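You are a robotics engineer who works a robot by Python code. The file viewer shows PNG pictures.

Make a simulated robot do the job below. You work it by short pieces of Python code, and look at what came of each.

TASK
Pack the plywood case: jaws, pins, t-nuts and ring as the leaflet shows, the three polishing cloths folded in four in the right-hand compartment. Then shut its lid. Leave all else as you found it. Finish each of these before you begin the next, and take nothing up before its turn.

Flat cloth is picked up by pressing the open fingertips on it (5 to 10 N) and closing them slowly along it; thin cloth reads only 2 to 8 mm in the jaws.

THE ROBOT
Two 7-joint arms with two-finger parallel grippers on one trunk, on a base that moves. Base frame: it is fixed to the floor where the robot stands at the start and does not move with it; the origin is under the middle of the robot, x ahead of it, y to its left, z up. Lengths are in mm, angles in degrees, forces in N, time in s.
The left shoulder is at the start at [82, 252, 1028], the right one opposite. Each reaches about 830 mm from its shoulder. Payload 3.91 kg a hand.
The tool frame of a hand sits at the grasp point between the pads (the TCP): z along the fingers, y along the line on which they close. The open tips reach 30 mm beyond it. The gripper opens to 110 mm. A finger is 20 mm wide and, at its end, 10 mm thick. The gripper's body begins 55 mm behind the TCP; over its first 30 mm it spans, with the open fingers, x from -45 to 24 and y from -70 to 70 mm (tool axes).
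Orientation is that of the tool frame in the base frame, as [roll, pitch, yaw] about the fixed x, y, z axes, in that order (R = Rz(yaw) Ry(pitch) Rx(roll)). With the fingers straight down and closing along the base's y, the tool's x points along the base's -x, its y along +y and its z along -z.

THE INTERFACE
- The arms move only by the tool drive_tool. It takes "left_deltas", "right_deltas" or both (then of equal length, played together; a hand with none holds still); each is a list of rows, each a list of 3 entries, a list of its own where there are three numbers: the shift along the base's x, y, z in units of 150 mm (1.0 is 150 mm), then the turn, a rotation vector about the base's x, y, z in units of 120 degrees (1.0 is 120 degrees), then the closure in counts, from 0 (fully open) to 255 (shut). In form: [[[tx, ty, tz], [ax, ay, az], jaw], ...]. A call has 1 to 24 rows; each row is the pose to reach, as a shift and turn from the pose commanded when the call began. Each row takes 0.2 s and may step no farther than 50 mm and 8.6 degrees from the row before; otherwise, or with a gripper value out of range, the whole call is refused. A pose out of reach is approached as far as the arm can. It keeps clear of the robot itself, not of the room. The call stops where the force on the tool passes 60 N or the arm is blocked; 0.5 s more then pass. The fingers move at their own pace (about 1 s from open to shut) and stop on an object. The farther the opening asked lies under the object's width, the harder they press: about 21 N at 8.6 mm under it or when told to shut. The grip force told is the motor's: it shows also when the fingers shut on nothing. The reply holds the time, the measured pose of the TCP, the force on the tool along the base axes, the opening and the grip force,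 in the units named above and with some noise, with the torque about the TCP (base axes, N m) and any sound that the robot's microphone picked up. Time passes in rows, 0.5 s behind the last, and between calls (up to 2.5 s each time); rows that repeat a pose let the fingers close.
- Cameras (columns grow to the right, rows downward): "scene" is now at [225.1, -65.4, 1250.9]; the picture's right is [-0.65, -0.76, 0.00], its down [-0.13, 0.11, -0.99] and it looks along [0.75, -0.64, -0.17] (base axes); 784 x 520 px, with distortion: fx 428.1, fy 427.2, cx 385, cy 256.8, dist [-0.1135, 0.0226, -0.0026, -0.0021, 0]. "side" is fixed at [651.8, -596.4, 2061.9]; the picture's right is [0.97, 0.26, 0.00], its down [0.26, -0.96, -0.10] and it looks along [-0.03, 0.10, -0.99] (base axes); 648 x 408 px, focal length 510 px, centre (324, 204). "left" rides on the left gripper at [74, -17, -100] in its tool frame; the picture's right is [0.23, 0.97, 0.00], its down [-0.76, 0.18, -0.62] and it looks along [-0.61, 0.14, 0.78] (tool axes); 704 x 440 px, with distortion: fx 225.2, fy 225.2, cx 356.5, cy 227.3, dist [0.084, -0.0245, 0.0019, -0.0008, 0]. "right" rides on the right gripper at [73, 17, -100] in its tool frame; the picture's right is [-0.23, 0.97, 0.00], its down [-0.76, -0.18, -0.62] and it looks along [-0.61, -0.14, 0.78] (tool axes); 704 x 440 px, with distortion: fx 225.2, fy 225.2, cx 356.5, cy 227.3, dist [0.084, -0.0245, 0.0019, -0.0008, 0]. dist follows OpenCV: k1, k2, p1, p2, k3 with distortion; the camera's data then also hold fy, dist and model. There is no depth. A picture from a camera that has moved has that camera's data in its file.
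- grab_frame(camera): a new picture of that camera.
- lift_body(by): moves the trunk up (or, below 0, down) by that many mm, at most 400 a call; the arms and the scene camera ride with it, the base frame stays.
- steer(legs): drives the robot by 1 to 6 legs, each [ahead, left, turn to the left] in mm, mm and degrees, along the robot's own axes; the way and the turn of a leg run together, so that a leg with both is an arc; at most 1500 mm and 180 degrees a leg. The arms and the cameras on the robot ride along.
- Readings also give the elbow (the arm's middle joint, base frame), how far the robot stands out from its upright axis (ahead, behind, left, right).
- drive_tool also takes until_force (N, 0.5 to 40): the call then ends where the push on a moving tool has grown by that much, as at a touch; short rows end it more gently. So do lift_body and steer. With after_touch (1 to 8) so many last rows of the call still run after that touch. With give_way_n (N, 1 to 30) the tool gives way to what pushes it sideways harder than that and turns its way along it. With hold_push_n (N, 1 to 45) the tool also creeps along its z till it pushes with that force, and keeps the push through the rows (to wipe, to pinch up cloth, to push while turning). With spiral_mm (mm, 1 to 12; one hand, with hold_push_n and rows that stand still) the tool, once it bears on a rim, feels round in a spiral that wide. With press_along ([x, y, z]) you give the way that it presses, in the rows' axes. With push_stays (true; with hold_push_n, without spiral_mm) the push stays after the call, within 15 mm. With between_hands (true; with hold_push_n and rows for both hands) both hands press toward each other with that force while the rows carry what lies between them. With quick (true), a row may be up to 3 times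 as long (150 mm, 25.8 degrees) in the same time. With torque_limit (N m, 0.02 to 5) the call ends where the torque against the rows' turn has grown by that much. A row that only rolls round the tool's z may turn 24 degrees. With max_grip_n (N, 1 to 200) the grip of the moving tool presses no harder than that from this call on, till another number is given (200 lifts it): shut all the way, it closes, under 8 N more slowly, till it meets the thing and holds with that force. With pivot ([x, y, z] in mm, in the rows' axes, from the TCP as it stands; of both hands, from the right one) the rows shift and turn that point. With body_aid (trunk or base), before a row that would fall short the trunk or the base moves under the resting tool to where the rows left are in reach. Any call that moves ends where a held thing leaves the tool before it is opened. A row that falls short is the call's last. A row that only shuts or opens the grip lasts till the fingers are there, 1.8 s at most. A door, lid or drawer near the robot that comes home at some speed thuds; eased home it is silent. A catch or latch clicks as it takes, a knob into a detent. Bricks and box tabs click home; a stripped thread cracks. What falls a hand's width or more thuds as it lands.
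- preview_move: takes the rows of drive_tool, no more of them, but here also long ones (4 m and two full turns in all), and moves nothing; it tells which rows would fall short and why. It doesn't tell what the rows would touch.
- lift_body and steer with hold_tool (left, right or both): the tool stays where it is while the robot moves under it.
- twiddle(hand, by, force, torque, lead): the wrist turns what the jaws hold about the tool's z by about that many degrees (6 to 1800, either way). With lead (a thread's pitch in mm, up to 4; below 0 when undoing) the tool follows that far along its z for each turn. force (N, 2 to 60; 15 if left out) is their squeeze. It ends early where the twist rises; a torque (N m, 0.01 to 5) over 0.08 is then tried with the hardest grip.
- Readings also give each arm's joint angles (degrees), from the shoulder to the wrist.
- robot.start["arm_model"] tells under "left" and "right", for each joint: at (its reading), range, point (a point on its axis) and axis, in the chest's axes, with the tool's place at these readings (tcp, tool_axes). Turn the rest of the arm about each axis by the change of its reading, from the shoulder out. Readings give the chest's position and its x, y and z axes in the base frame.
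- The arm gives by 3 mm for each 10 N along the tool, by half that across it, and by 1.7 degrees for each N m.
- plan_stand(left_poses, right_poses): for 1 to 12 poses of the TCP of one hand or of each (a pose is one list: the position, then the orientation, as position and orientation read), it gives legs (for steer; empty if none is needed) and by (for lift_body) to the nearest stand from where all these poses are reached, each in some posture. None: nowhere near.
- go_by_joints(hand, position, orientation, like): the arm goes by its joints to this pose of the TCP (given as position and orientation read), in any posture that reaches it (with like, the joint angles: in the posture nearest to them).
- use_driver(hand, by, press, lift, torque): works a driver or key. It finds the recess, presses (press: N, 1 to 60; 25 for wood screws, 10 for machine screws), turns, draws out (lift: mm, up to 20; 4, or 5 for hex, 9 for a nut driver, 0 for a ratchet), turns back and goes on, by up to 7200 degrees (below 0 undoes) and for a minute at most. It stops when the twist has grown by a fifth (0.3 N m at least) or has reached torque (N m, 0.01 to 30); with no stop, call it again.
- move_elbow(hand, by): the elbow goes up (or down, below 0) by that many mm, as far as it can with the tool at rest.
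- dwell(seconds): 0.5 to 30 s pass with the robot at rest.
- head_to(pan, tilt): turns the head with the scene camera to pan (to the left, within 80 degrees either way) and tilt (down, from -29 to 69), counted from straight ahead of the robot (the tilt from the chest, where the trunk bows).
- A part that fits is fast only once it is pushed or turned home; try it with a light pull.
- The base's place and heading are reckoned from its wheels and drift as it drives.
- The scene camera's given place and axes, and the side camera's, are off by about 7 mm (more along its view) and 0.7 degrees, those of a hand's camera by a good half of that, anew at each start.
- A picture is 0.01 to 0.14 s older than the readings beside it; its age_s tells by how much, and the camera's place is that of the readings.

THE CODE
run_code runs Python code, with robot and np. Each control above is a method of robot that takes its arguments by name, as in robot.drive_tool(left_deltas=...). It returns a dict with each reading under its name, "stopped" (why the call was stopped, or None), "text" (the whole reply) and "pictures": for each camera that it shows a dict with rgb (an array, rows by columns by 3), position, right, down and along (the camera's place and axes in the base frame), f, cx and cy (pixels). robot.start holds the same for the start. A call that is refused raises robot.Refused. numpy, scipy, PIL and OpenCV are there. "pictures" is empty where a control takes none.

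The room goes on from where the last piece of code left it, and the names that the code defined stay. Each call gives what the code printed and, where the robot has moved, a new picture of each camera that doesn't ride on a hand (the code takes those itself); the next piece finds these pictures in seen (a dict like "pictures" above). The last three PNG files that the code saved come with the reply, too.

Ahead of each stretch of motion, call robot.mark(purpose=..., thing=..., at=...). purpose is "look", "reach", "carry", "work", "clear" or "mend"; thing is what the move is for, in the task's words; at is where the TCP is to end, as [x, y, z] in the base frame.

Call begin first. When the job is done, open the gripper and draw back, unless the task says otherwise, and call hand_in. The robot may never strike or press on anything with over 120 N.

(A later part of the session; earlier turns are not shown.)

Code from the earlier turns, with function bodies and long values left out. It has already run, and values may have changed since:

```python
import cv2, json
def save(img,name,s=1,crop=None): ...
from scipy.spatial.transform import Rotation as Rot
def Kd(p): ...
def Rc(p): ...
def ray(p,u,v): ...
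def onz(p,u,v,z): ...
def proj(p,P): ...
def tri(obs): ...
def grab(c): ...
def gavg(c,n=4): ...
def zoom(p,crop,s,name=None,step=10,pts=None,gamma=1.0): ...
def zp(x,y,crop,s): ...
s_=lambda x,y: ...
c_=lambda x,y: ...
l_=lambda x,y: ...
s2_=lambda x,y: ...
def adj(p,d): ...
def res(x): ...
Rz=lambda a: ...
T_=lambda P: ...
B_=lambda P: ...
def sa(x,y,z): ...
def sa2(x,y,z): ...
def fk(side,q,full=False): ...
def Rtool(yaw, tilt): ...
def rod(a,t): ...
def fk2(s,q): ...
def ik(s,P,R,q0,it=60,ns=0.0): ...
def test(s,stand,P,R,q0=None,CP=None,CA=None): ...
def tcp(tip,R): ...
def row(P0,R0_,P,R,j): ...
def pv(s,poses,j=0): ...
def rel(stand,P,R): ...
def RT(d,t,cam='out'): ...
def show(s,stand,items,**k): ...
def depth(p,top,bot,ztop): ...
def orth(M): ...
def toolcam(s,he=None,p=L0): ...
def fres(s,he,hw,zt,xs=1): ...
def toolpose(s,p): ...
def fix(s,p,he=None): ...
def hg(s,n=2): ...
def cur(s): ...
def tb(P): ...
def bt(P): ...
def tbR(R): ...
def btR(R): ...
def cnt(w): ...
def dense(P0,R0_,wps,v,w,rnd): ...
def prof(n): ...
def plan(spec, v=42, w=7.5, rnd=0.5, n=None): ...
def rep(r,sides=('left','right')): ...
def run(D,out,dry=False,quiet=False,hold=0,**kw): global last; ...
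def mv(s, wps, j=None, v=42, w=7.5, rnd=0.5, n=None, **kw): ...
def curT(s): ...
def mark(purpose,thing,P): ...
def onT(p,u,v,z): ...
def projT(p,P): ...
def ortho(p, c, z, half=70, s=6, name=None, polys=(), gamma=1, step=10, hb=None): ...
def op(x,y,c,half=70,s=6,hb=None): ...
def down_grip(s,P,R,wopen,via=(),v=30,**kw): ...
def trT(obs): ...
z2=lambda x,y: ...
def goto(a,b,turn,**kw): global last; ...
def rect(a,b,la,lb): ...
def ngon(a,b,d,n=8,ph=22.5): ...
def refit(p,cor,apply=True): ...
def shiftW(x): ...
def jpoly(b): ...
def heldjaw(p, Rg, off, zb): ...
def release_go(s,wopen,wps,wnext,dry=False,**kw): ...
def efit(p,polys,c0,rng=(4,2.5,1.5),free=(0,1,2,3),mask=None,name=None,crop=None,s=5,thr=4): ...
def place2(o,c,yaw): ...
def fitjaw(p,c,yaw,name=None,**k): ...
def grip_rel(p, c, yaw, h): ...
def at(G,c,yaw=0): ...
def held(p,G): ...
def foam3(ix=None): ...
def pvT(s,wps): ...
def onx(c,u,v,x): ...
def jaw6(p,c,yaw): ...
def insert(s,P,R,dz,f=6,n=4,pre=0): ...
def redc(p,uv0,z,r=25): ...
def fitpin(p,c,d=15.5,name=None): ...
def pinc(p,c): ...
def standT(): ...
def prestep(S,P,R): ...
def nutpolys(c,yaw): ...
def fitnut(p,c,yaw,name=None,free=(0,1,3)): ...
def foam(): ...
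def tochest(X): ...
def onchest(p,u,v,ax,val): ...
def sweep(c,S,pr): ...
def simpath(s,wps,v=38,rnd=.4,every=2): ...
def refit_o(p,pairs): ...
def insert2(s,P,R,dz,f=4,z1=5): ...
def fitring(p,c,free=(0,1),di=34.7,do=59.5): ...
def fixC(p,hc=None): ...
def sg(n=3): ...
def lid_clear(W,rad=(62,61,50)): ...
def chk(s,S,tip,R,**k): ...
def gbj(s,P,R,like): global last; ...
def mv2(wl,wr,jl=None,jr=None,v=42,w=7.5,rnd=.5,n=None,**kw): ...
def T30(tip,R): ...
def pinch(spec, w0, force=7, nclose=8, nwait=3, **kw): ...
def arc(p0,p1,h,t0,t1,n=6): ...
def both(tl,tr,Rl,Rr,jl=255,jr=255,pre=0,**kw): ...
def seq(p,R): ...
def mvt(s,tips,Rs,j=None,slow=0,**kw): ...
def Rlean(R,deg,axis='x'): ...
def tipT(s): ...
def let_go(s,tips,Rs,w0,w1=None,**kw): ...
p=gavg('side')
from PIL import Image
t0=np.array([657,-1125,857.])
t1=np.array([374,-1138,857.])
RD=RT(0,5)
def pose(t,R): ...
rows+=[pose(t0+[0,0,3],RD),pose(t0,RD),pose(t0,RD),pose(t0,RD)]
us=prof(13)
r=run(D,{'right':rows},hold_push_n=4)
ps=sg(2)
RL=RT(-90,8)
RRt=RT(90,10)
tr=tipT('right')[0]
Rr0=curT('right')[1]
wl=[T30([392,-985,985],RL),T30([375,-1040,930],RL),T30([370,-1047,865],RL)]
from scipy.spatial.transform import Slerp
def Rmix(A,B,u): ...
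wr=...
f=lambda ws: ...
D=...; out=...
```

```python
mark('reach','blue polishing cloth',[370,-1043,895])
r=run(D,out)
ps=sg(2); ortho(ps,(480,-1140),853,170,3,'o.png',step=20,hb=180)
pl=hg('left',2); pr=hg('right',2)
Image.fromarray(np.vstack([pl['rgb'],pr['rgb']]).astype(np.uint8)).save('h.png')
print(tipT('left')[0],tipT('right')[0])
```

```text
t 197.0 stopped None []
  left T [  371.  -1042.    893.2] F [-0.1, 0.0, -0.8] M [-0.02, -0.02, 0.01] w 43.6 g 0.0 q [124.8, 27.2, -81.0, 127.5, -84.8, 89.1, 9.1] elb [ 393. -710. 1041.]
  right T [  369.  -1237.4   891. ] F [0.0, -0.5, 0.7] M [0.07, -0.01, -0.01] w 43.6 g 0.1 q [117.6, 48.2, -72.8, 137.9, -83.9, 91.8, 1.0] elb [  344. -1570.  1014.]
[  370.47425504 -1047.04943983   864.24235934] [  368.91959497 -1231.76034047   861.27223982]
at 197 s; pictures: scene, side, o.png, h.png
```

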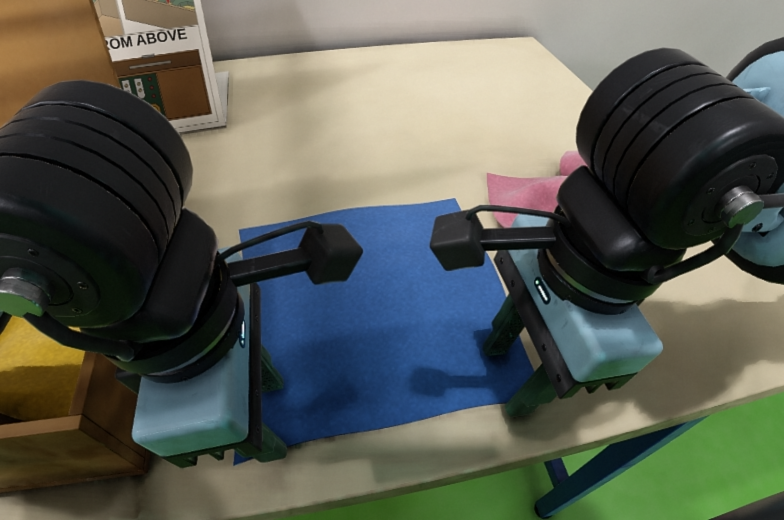

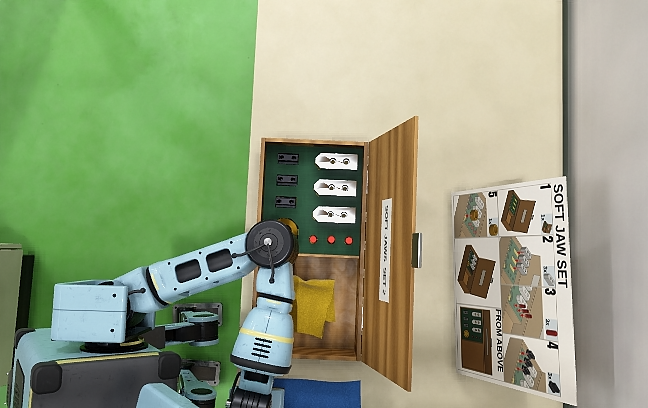

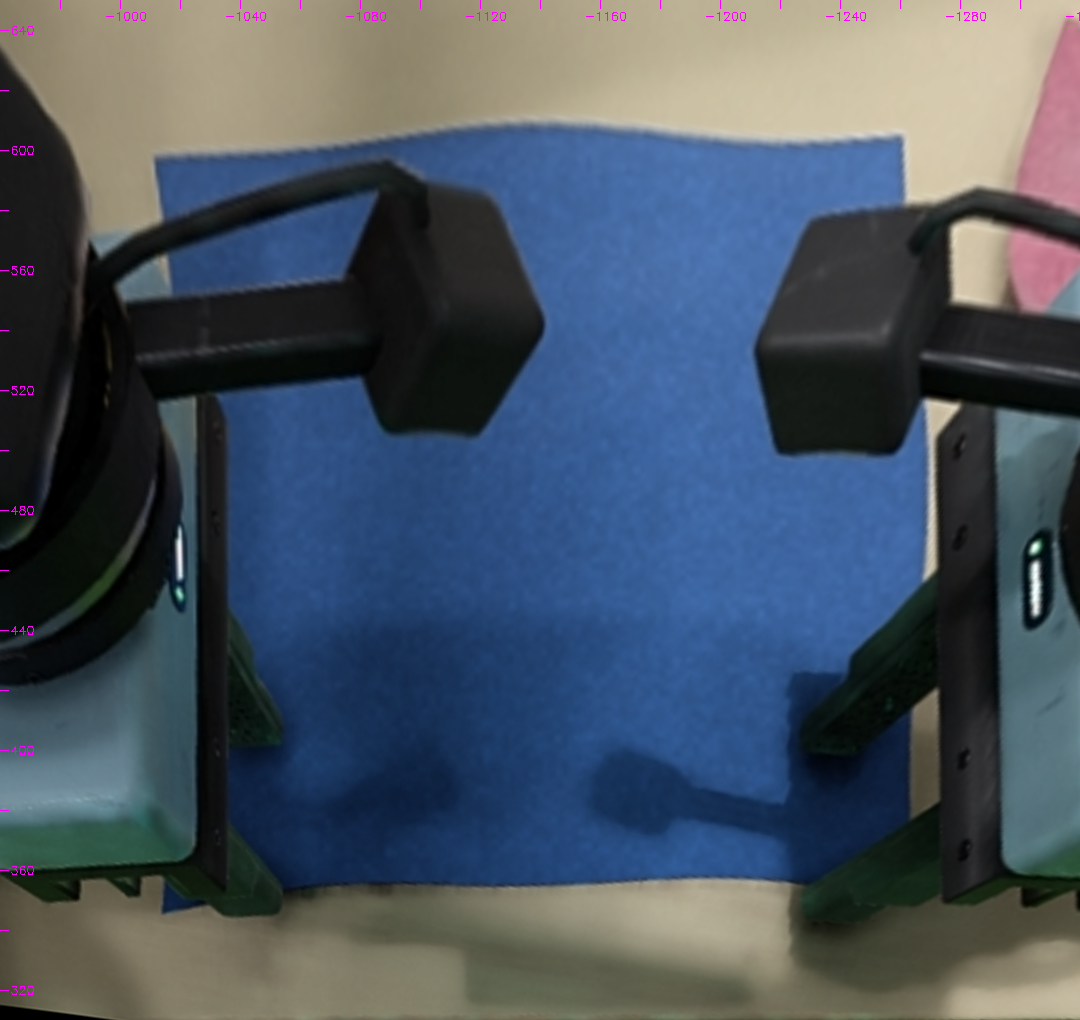

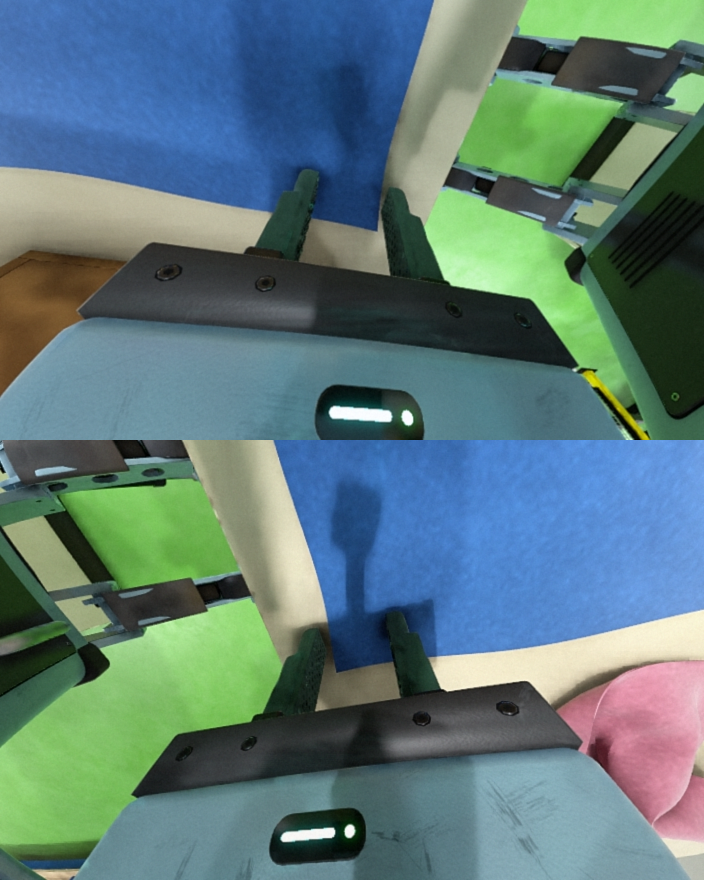

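```python
mark('reach','blue polishing cloth',[370,-1043,886])
r=pinch({'left':((370,-1047,858),RL),'right':((370,-1231,858),RRt)},44,force=7,nclose=4,nwait=2)
ps=sg(2); ortho(ps,(480,-1140),853,170,3,'o.png',step=20,hb=180)
pl=hg('left',2); pr=hg('right',2)
Image.fromarray(np.vstack([cv2.resize(pl['rgb'][80:300,220:520],None,fx=3,fy=3,interpolation=cv2.INTER_CUBIC),cv2.resize(pr['rgb'][80:300,200:500],None,fx=3,fy=3,interpolation=cv2.INTER_CUBIC)]).astype(np.uint8)).save('h.png')
```

```text
t 204.3 stopped None []
  left T [  369.6 -1043.2   884.7] F [-1.1, -1.5, 6.4] M [0.0, 0.06, 0.01] w 2.6 g 5.5 q [123.8, 27.2, -81.8, 128.1, -86.6, 88.4, 9.8] elb [ 393. -710. 1036.]
  right T [  369.6 -1236.1   887. ] F [0.9, -0.8, 8.3] M [0.03, -0.05, 0.0] w 3.1 g 5.6 q [116.7, 48.2, -72.8, 137.9, -85.0, 91.3, 0.5] elb [  343. -1570.  1010.]
left tip [  369.4 -1048.2   855.6]
right tip [  369.6 -1230.2   857.2]
at 204 s; pictures: scene, side, o.png, h.png
```

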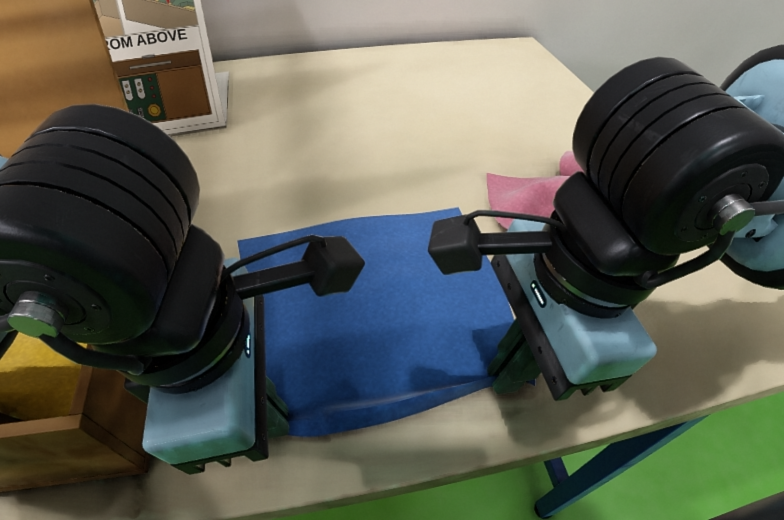

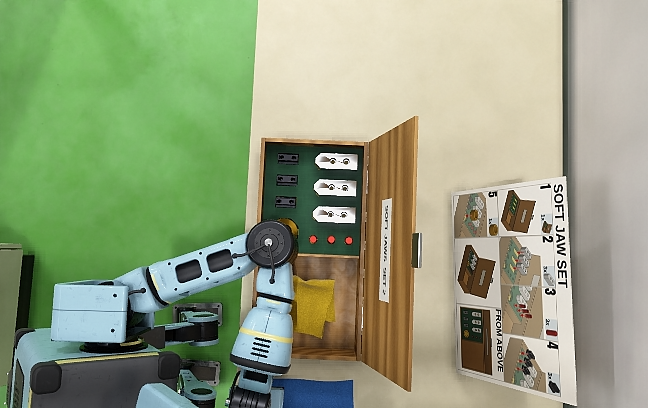

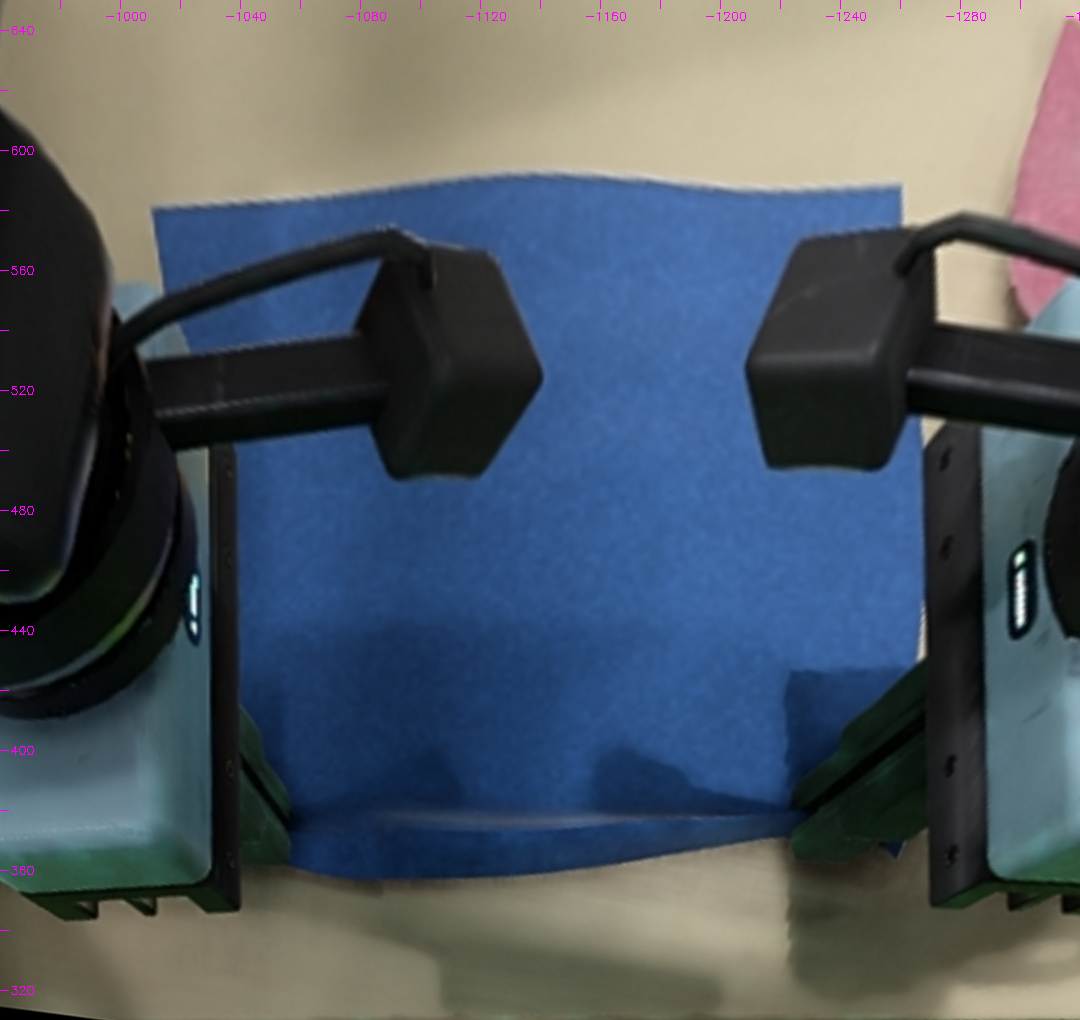

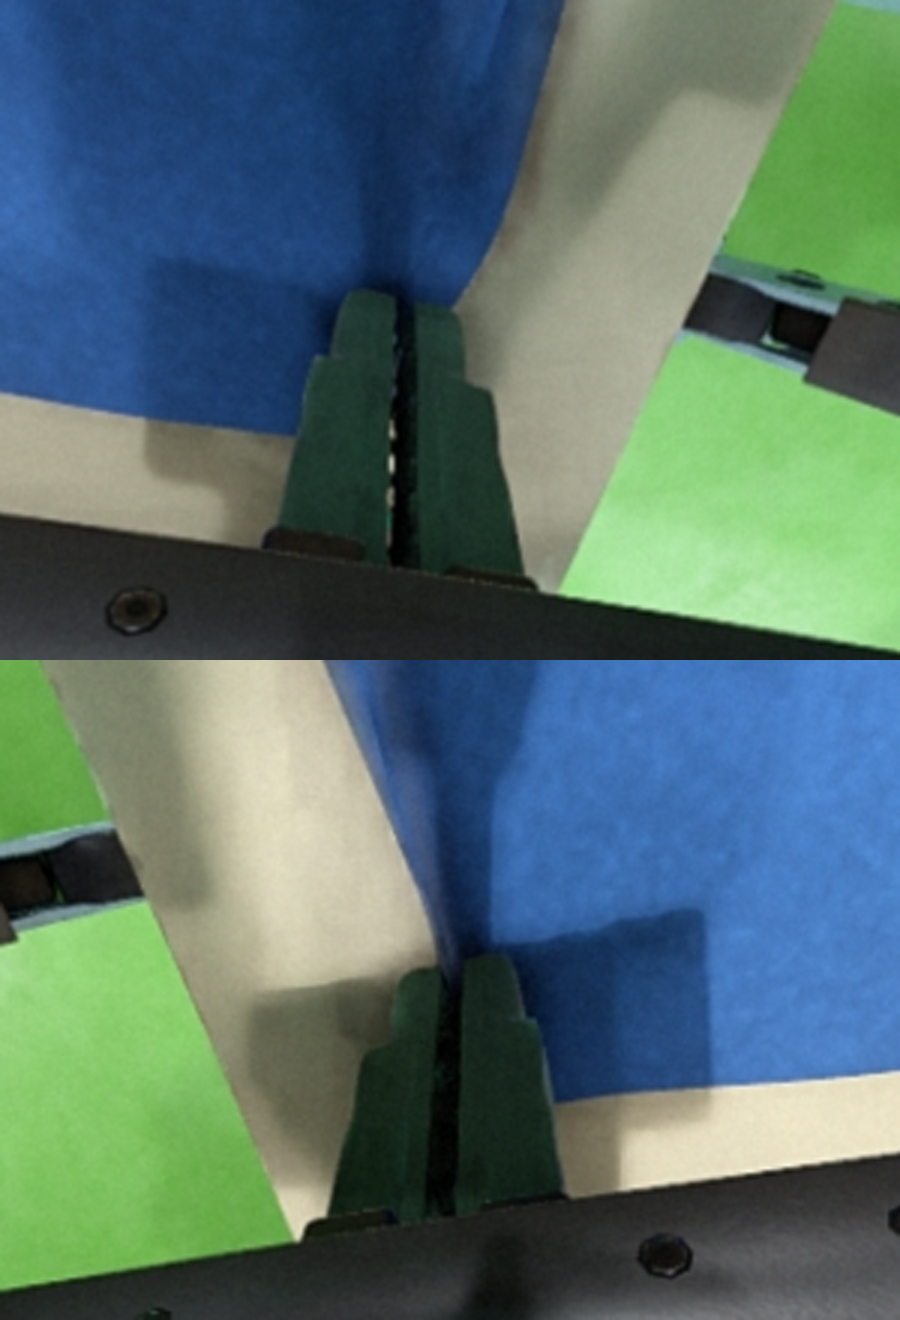

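```python
mark('work','blue polishing cloth',[535,-1041,899])
l0=np.array([369.4,-1048,856.]); r0=np.array([369.6,-1230.4,857.])
l1=np.array([534,-1046,869.]); r1=np.array([542,-1228.4,869.])
tl=[l0+[0,0,3]]+arc(l0,l1,62,0,1,11); tr=[r0+[0,0,3]]+arc(r0,r1,62,0,1,11)
print(np.array(tl).round())
r=both(tl,tr,RL,RRt)
ps=sg(2); ortho(ps,(520,-1140),853,130,3,'o.png',step=20,hb=180)
pl=hg('left',2); pr=hg('right',2)
Image.fromarray(np.vstack([pl['rgb'],pr['rgb']]).astype(np.uint8)).save('h.png')
a=ortho(pl,(540,-1080),855,90,3,step=10,hb=90); b=ortho(pr,(540,-1200),855,90,3,step=10,hb=90)
Image.fromarray(np.hstack([a,b])).save('o2.png')
```

```text
[[  369. -1048.   859.]
 [  373. -1048.   874.]
 [  382. -1048.   891.]
 [  398. -1048.   905.]
 [  418. -1047.   916.]
 [  440. -1047.   923.]
 [  463. -1047.   925.]
 [  486. -1047.   922.]
 [  506. -1046.   914.]
 [  521. -1046.   901.]
 [  531. -1046.   886.]
 [  534. -1046.   869.]]
t 207.2 stopped None []
  left T [  534.1 -1041.6   895.9] F [0.3, -1.0, 1.6] M [-0.02, -0.01, 0.02] w 2.6 g 5.3 q [124.2, 22.0, -81.4, 93.5, -86.9, 91.1, -19.3] elb [ 404. -739. 1038.]
  right T [  542.3 -1234.3   898. ] F [0.9, -0.7, 4.2] M [0.11, 0.0, -0.01] w 2.9 g 5.4 q [118.5, 37.3, -73.5, 100.3, -87.8, 94.9, -26.2] elb [  381. -1520.  1014.]
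at 207 s; pictures: scene, side, o.png, h.png, o2.png
```

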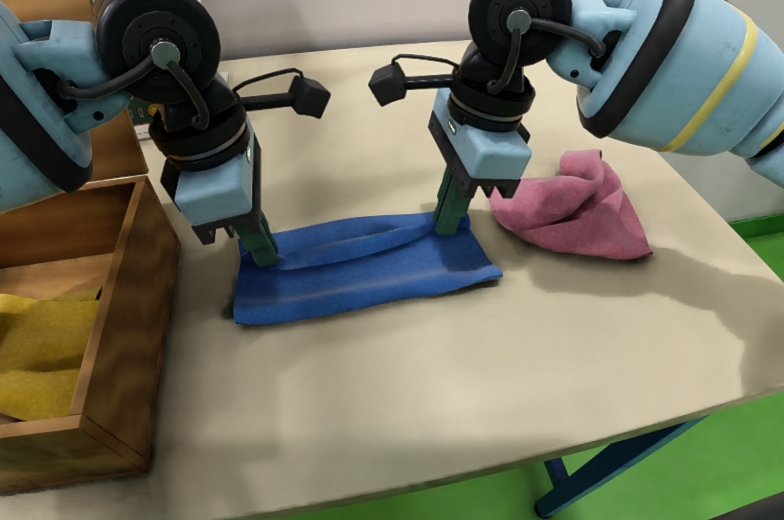

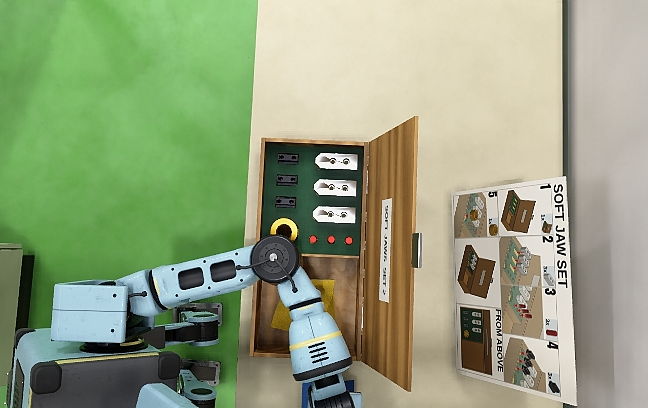

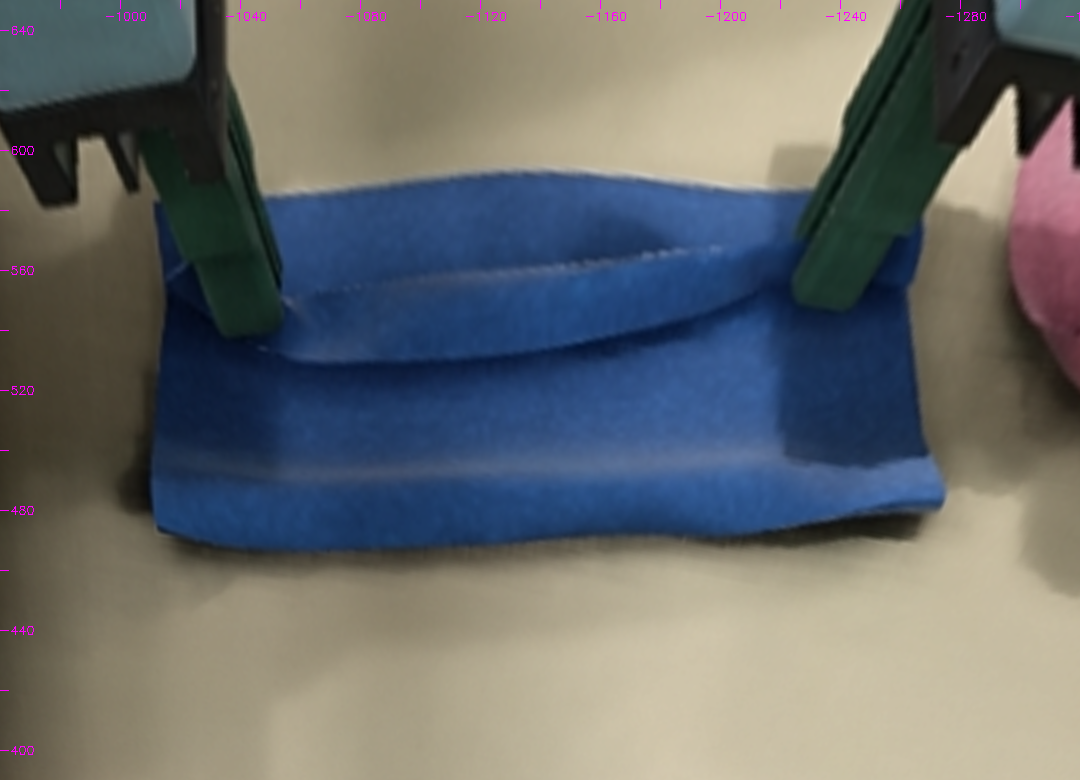

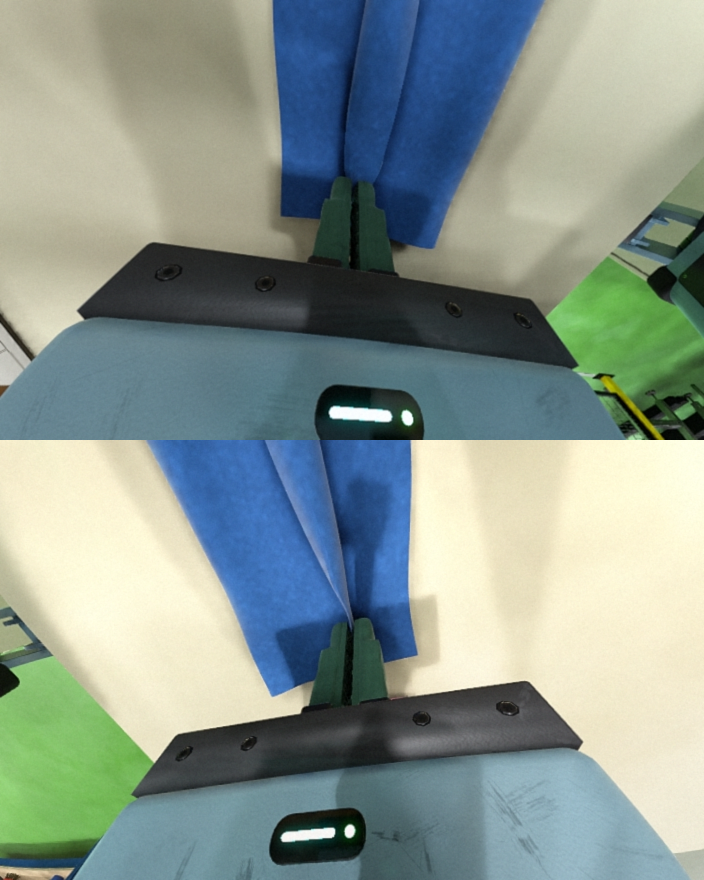

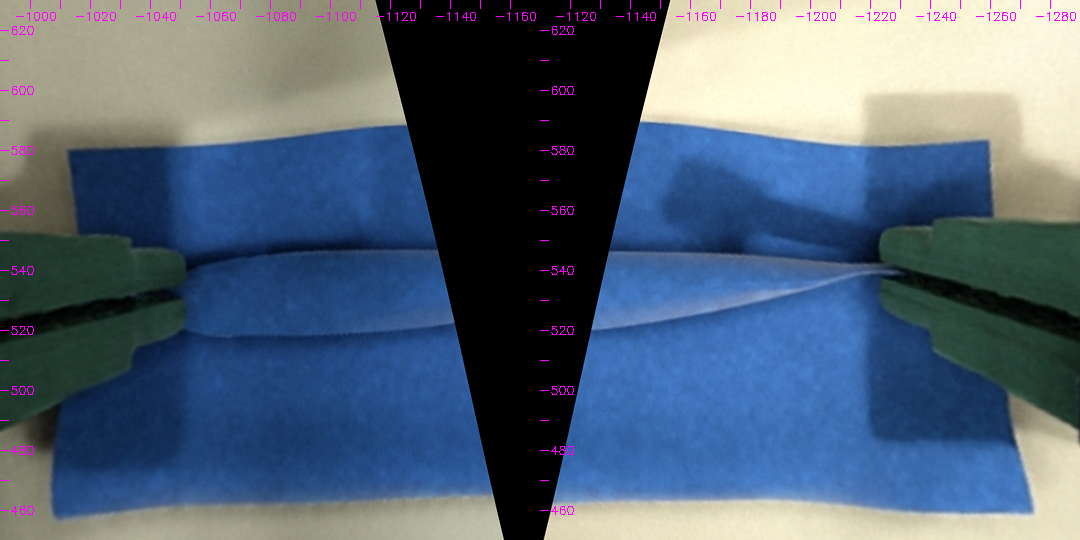

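```python
R0v=RT(0,0)
tl0=tipT('left')[0]; tr0=tipT('right')[0]
wl=[T30(tl0+[2,0,30],RL),T30([530,-1085,915],Rmix(RL,R0v,.45)),T30([524,-1140,900],Rmix(RL,R0v,.92)),T30([523,-1146,888],R0v)]
RP=RT(90,10)
wr=[T30(tr0+[2,0,30],RRt),T30([548,-1290,960],RRt),T30([555,-1430,985],RP)]
D,out=plan({'left':(f(wl),lambda u:int(round(cnt(40)+(cnt(60)-cnt(40))*np.clip((u-.3)/.4,0,1)))),'right':(f(wr),cnt(40))},42,7.5,.5)
for s in out: out[s]=[(D[s][0],D[s][1],cnt(40)),(D[s][0]+[0,0,1],D[s][1],cnt(40)),(D[s][0]+[0,0,2],D[s][1],cnt(40))]+out[s]
for l,r_ in zip(out['left'],out['right']):
    cl=l[0]+l[1]@[74,-17,-100]; cr=r_[0]+r_[1]@[73,17,-100]
    print(bt(l[0]).round(),bt(r_[0]).round(),'camdist',np.linalg.norm(cl-cr).round())
run(D,out,dry=True)
```

```text
[  534. -1043.   896.] [  542. -1234.   898.] camdist 77.0
[  534. -1043.   897.] [  542. -1234.   899.] camdist 77.0
[  534. -1043.   898.] [  542. -1234.   900.] camdist 77.0
[  534. -1043.   903.] [  543. -1234.   901.] camdist 77.0
[  535. -1044.   920.] [  543. -1236.   912.] camdist 78.0
[  535. -1050.   930.] [  544. -1241.   929.] camdist 80.0
[  534. -1057.   933.] [  545. -1251.   944.] camdist 87.0
[  532. -1064.   936.] [  546. -1264.   958.] camdist 98.0
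[  531. -1071.   939.] [  547. -1278.   971.] camdist 113.0
[  530. -1078.   942.] [  548. -1292.   982.] camdist 128.0
[  529. -1085.   944.] [  549. -1309.   990.] camdist 145.0
[  528. -1095.   942.] [  550. -1327.   995.] camdist 162.0
[  527. -1104.   939.] [  550. -1345.   998.] camdist 180.0
[  526. -1114.   937.] [  551. -1364.  1002.] camdist 198.0
[  525. -1123.   934.] [  552. -1383.  1005.] camdist 217.0
[  524. -1132.   932.] [  553. -1401.  1009.] camdist 235.0
[  524. -1141.   926.] [  554. -1420.  1012.] camdist 256.0
[  523. -1145.   920.] [  555. -1431.  1014.] camdist 270.0
[  523. -1146.   918.] [  555. -1435.  1015.] camdist 275.0
19 rows: every row is in reach
at 207 s; pictures: scene, side
```

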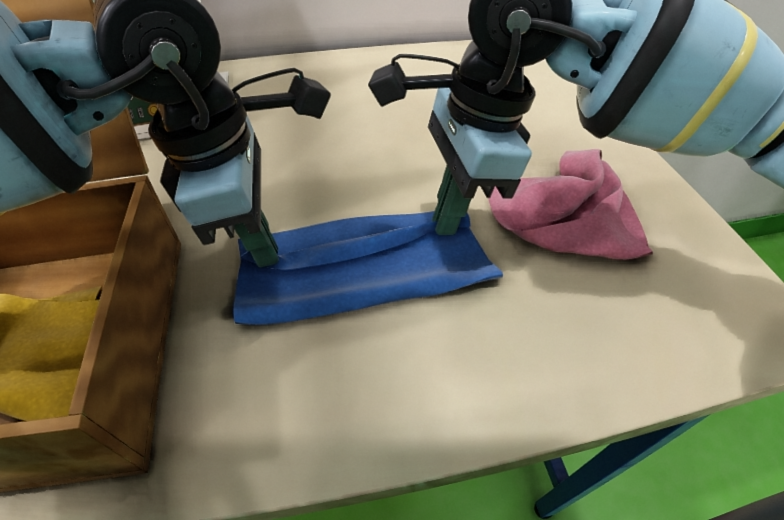

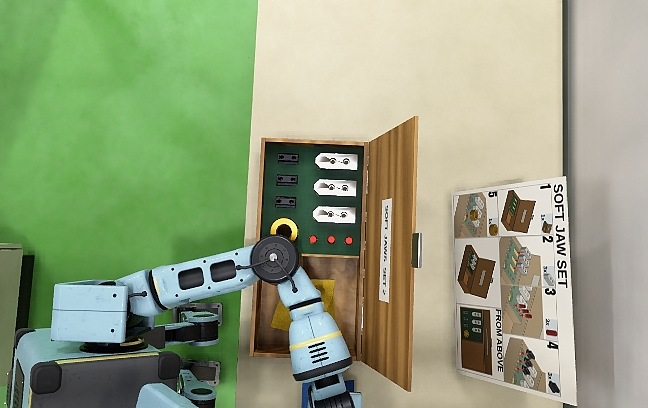

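```python
mark('clear','blue polishing cloth',[523,-1146,918])
r=run(D,out)
ps=sg(2); ortho(ps,(520,-1140),856,130,3,'o.png',step=20,hb=180)
pl=hg('left',2); pr=hg('right',2)
Image.fromarray(np.vstack([pl['rgb'],pr['rgb']]).astype(np.uint8)).save('h.png')
ortho(pl,(525,-1140),857,100,3,'o2.png',step=10,hb=170)
```

```text
t 212.2 stopped None []
  left T [  523.5 -1143.9   916.4] F [0.0, -0.2, -0.7] M [0.02, 0.0, 0.01] w 60.3 g 0.1 q [131.3, 2.0, -86.5, 78.4, -84.1, 94.7, 75.6] elb [ 418. -855. 1076.]
  right T [  555.4 -1435.7  1012.9] F [0.0, -0.6, -0.5] M [0.1, -0.01, -0.01] w 40.0 g 0.0 q [133.8, 56.1, -74.7, 87.6, -76.6, 107.6, -52.4] elb [  307. -1602.  1076.]
at 212 s; pictures: scene, side, o.png, h.png, o2.png
```

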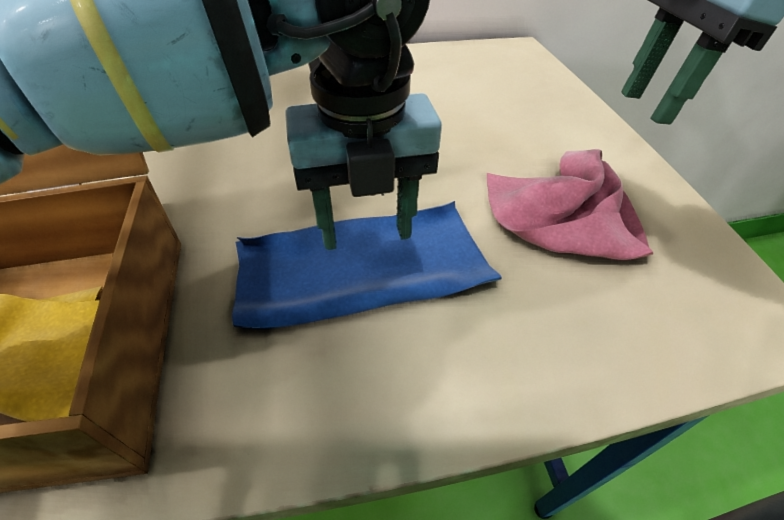

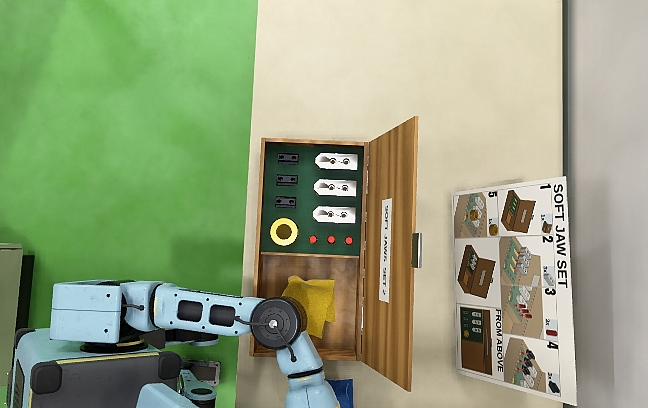

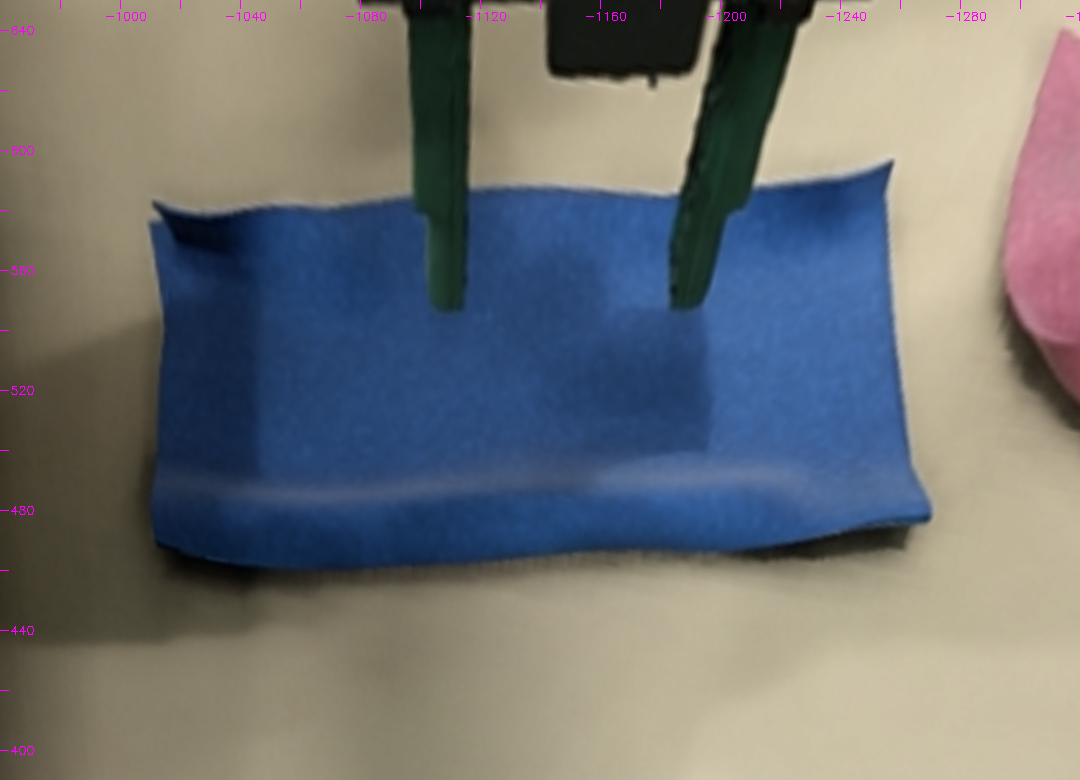

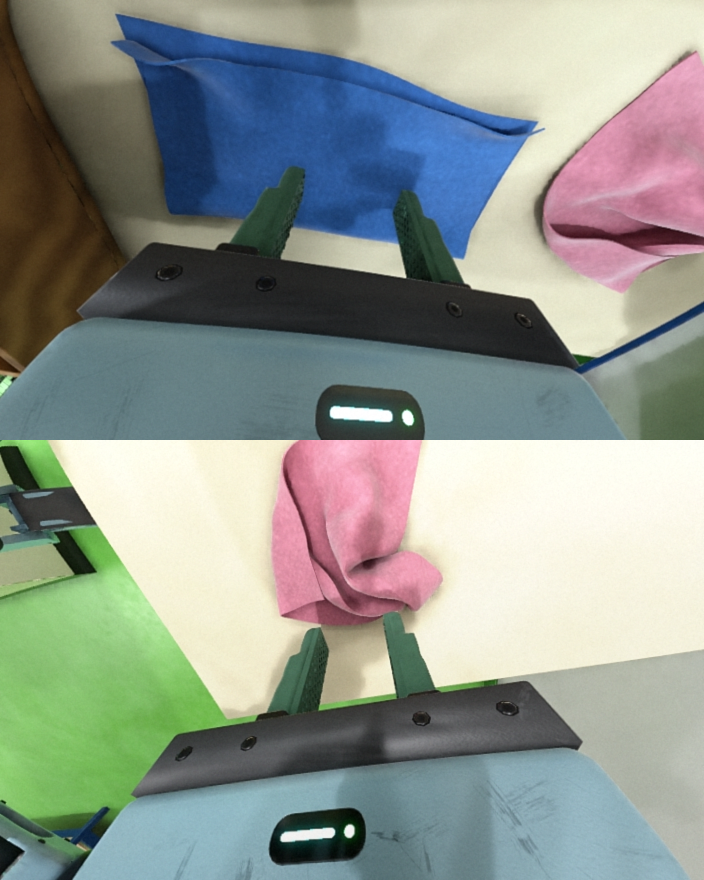

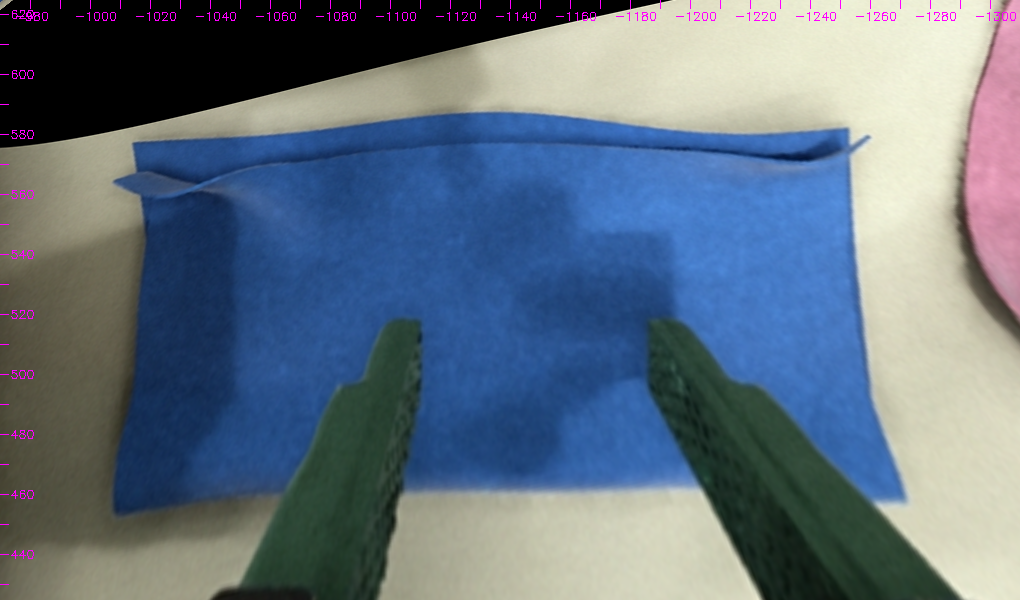

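```python
mark('reach','blue polishing cloth',[521,-1143,888])
Rb2=Rlean(R0v,1.2,'z')
mvt('left',[(521,-1143,868)],Rb2,v=20,quiet=True) if False else None
def pinch2(spec,w0,force=7,nclose=8,nwait=3,pre=None,**kw):
    return pinch(spec,w0,force,nclose,nwait,**kw)
r=pinch({'left':((521,-1143,861),Rb2)},60,force=8,nclose=6,nwait=2)
ps=sg(2); ortho(ps,(520,-1140),856,130,3,'o.png',step=20,hb=180)
pl=hg('left',2)
Image.fromarray(cv2.resize(pl['rgb'][0:300,100:600],None,fx=2.4,fy=2.4,interpolation=cv2.INTER_CUBIC).astype(np.uint8)).save('h.png')
ortho(pl,(525,-1140),857,100,3,'o2.png',step=10,hb=170)
```

```text
t 215.6 stopped None []
  left T [  521.2 -1142.2   883. ] F [-0.3, 0.7, 7.9] M [0.02, 0.01, 0.02] w 10.8 g 19.6 q [128.3, 2.5, -88.5, 79.7, -86.2, 92.4, 77.7] elb [ 420. -851. 1058.]
left tip [  520.5 -1143.4   853.6]
at 216 s; pictures: scene, side, o.png, h.png, o2.png
```

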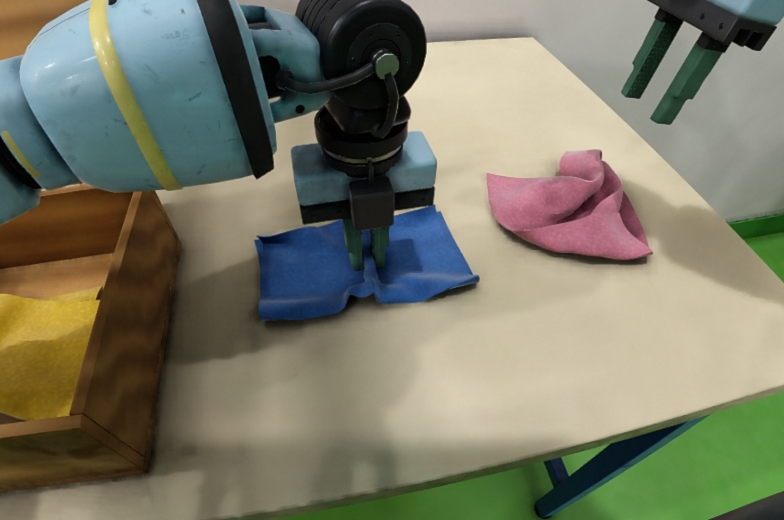

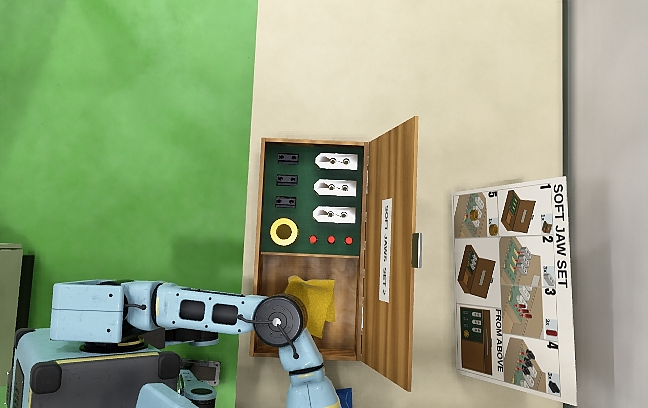

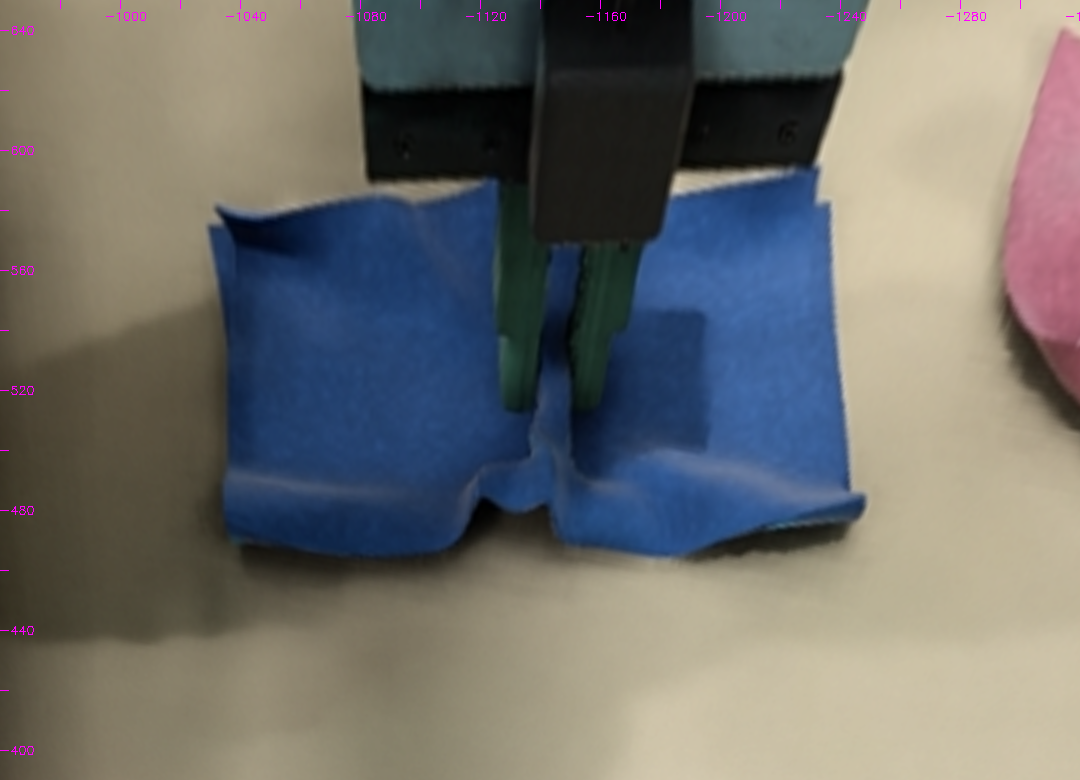

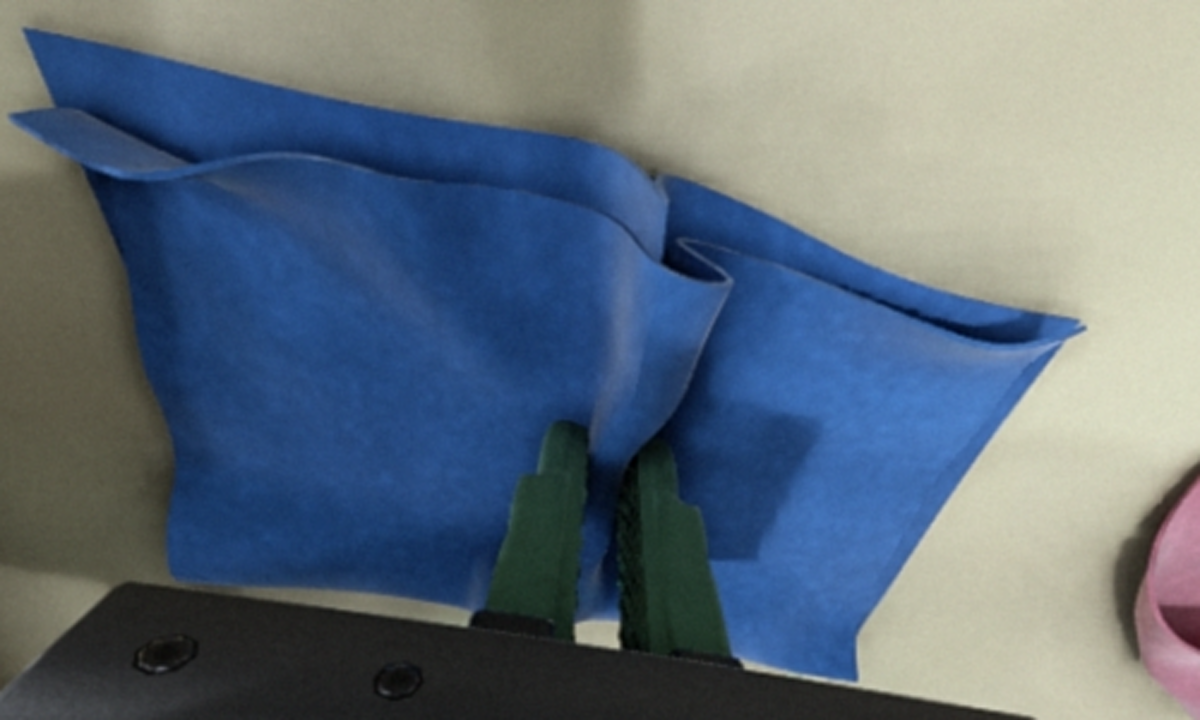

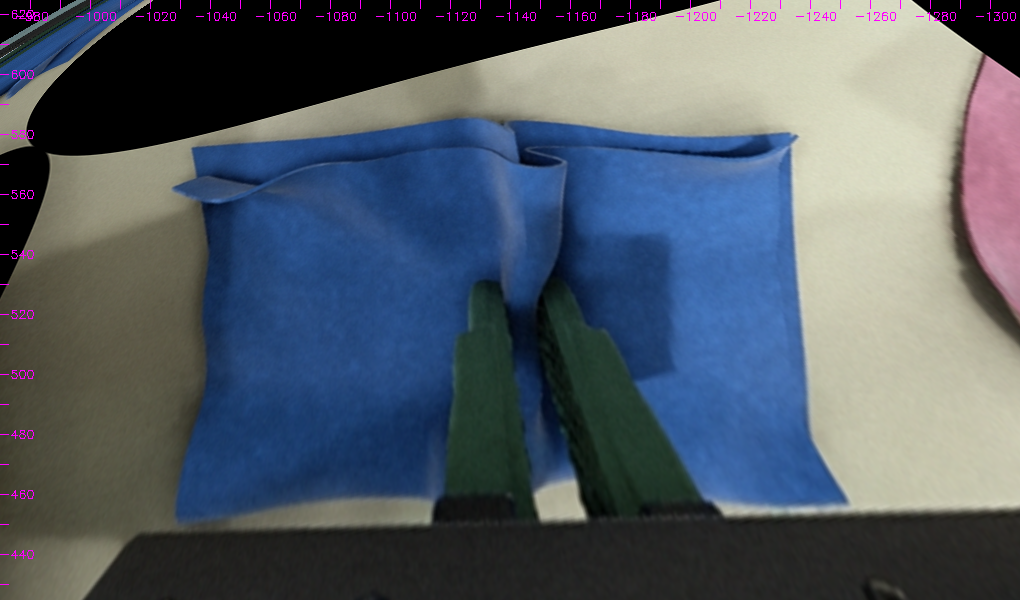

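```python
mark('carry','blue polishing cloth',[472,-1060,1025])
t=tipT('left')[0]
r=mvt('left',[t+[0,0,60],(505,-1135,975),(480,-1100,997),(472,-1060,997)],[Rb2,Rb2,R0v,R0v],slow=1,v=26)
ps=sg(2); Image.fromarray(cv2.resize(ps['rgb'][100:400,100:500],None,fx=3,fy=3,interpolation=cv2.INTER_CUBIC).astype(np.uint8)).save('s.png')
pl=hg('left',2); pr=hg('right',2)
Image.fromarray(cv2.resize(pl['rgb'],None,fx=1.8,fy=1.8,interpolation=cv2.INTER_CUBIC).astype(np.uint8)).save('h.png')
```

```text
t 218.3 stopped None []
  left T [  472.4 -1058.5  1023. ] F [0.1, -0.1, -0.9] M [0.01, 0.02, 0.02] w 9.2 g 16.6 q [142.6, 16.8, -81.2, 94.9, -71.0, 101.9, 80.5] elb [ 394. -768. 1140.]
at 219 s; pictures: scene, side, s.png, h.png
```

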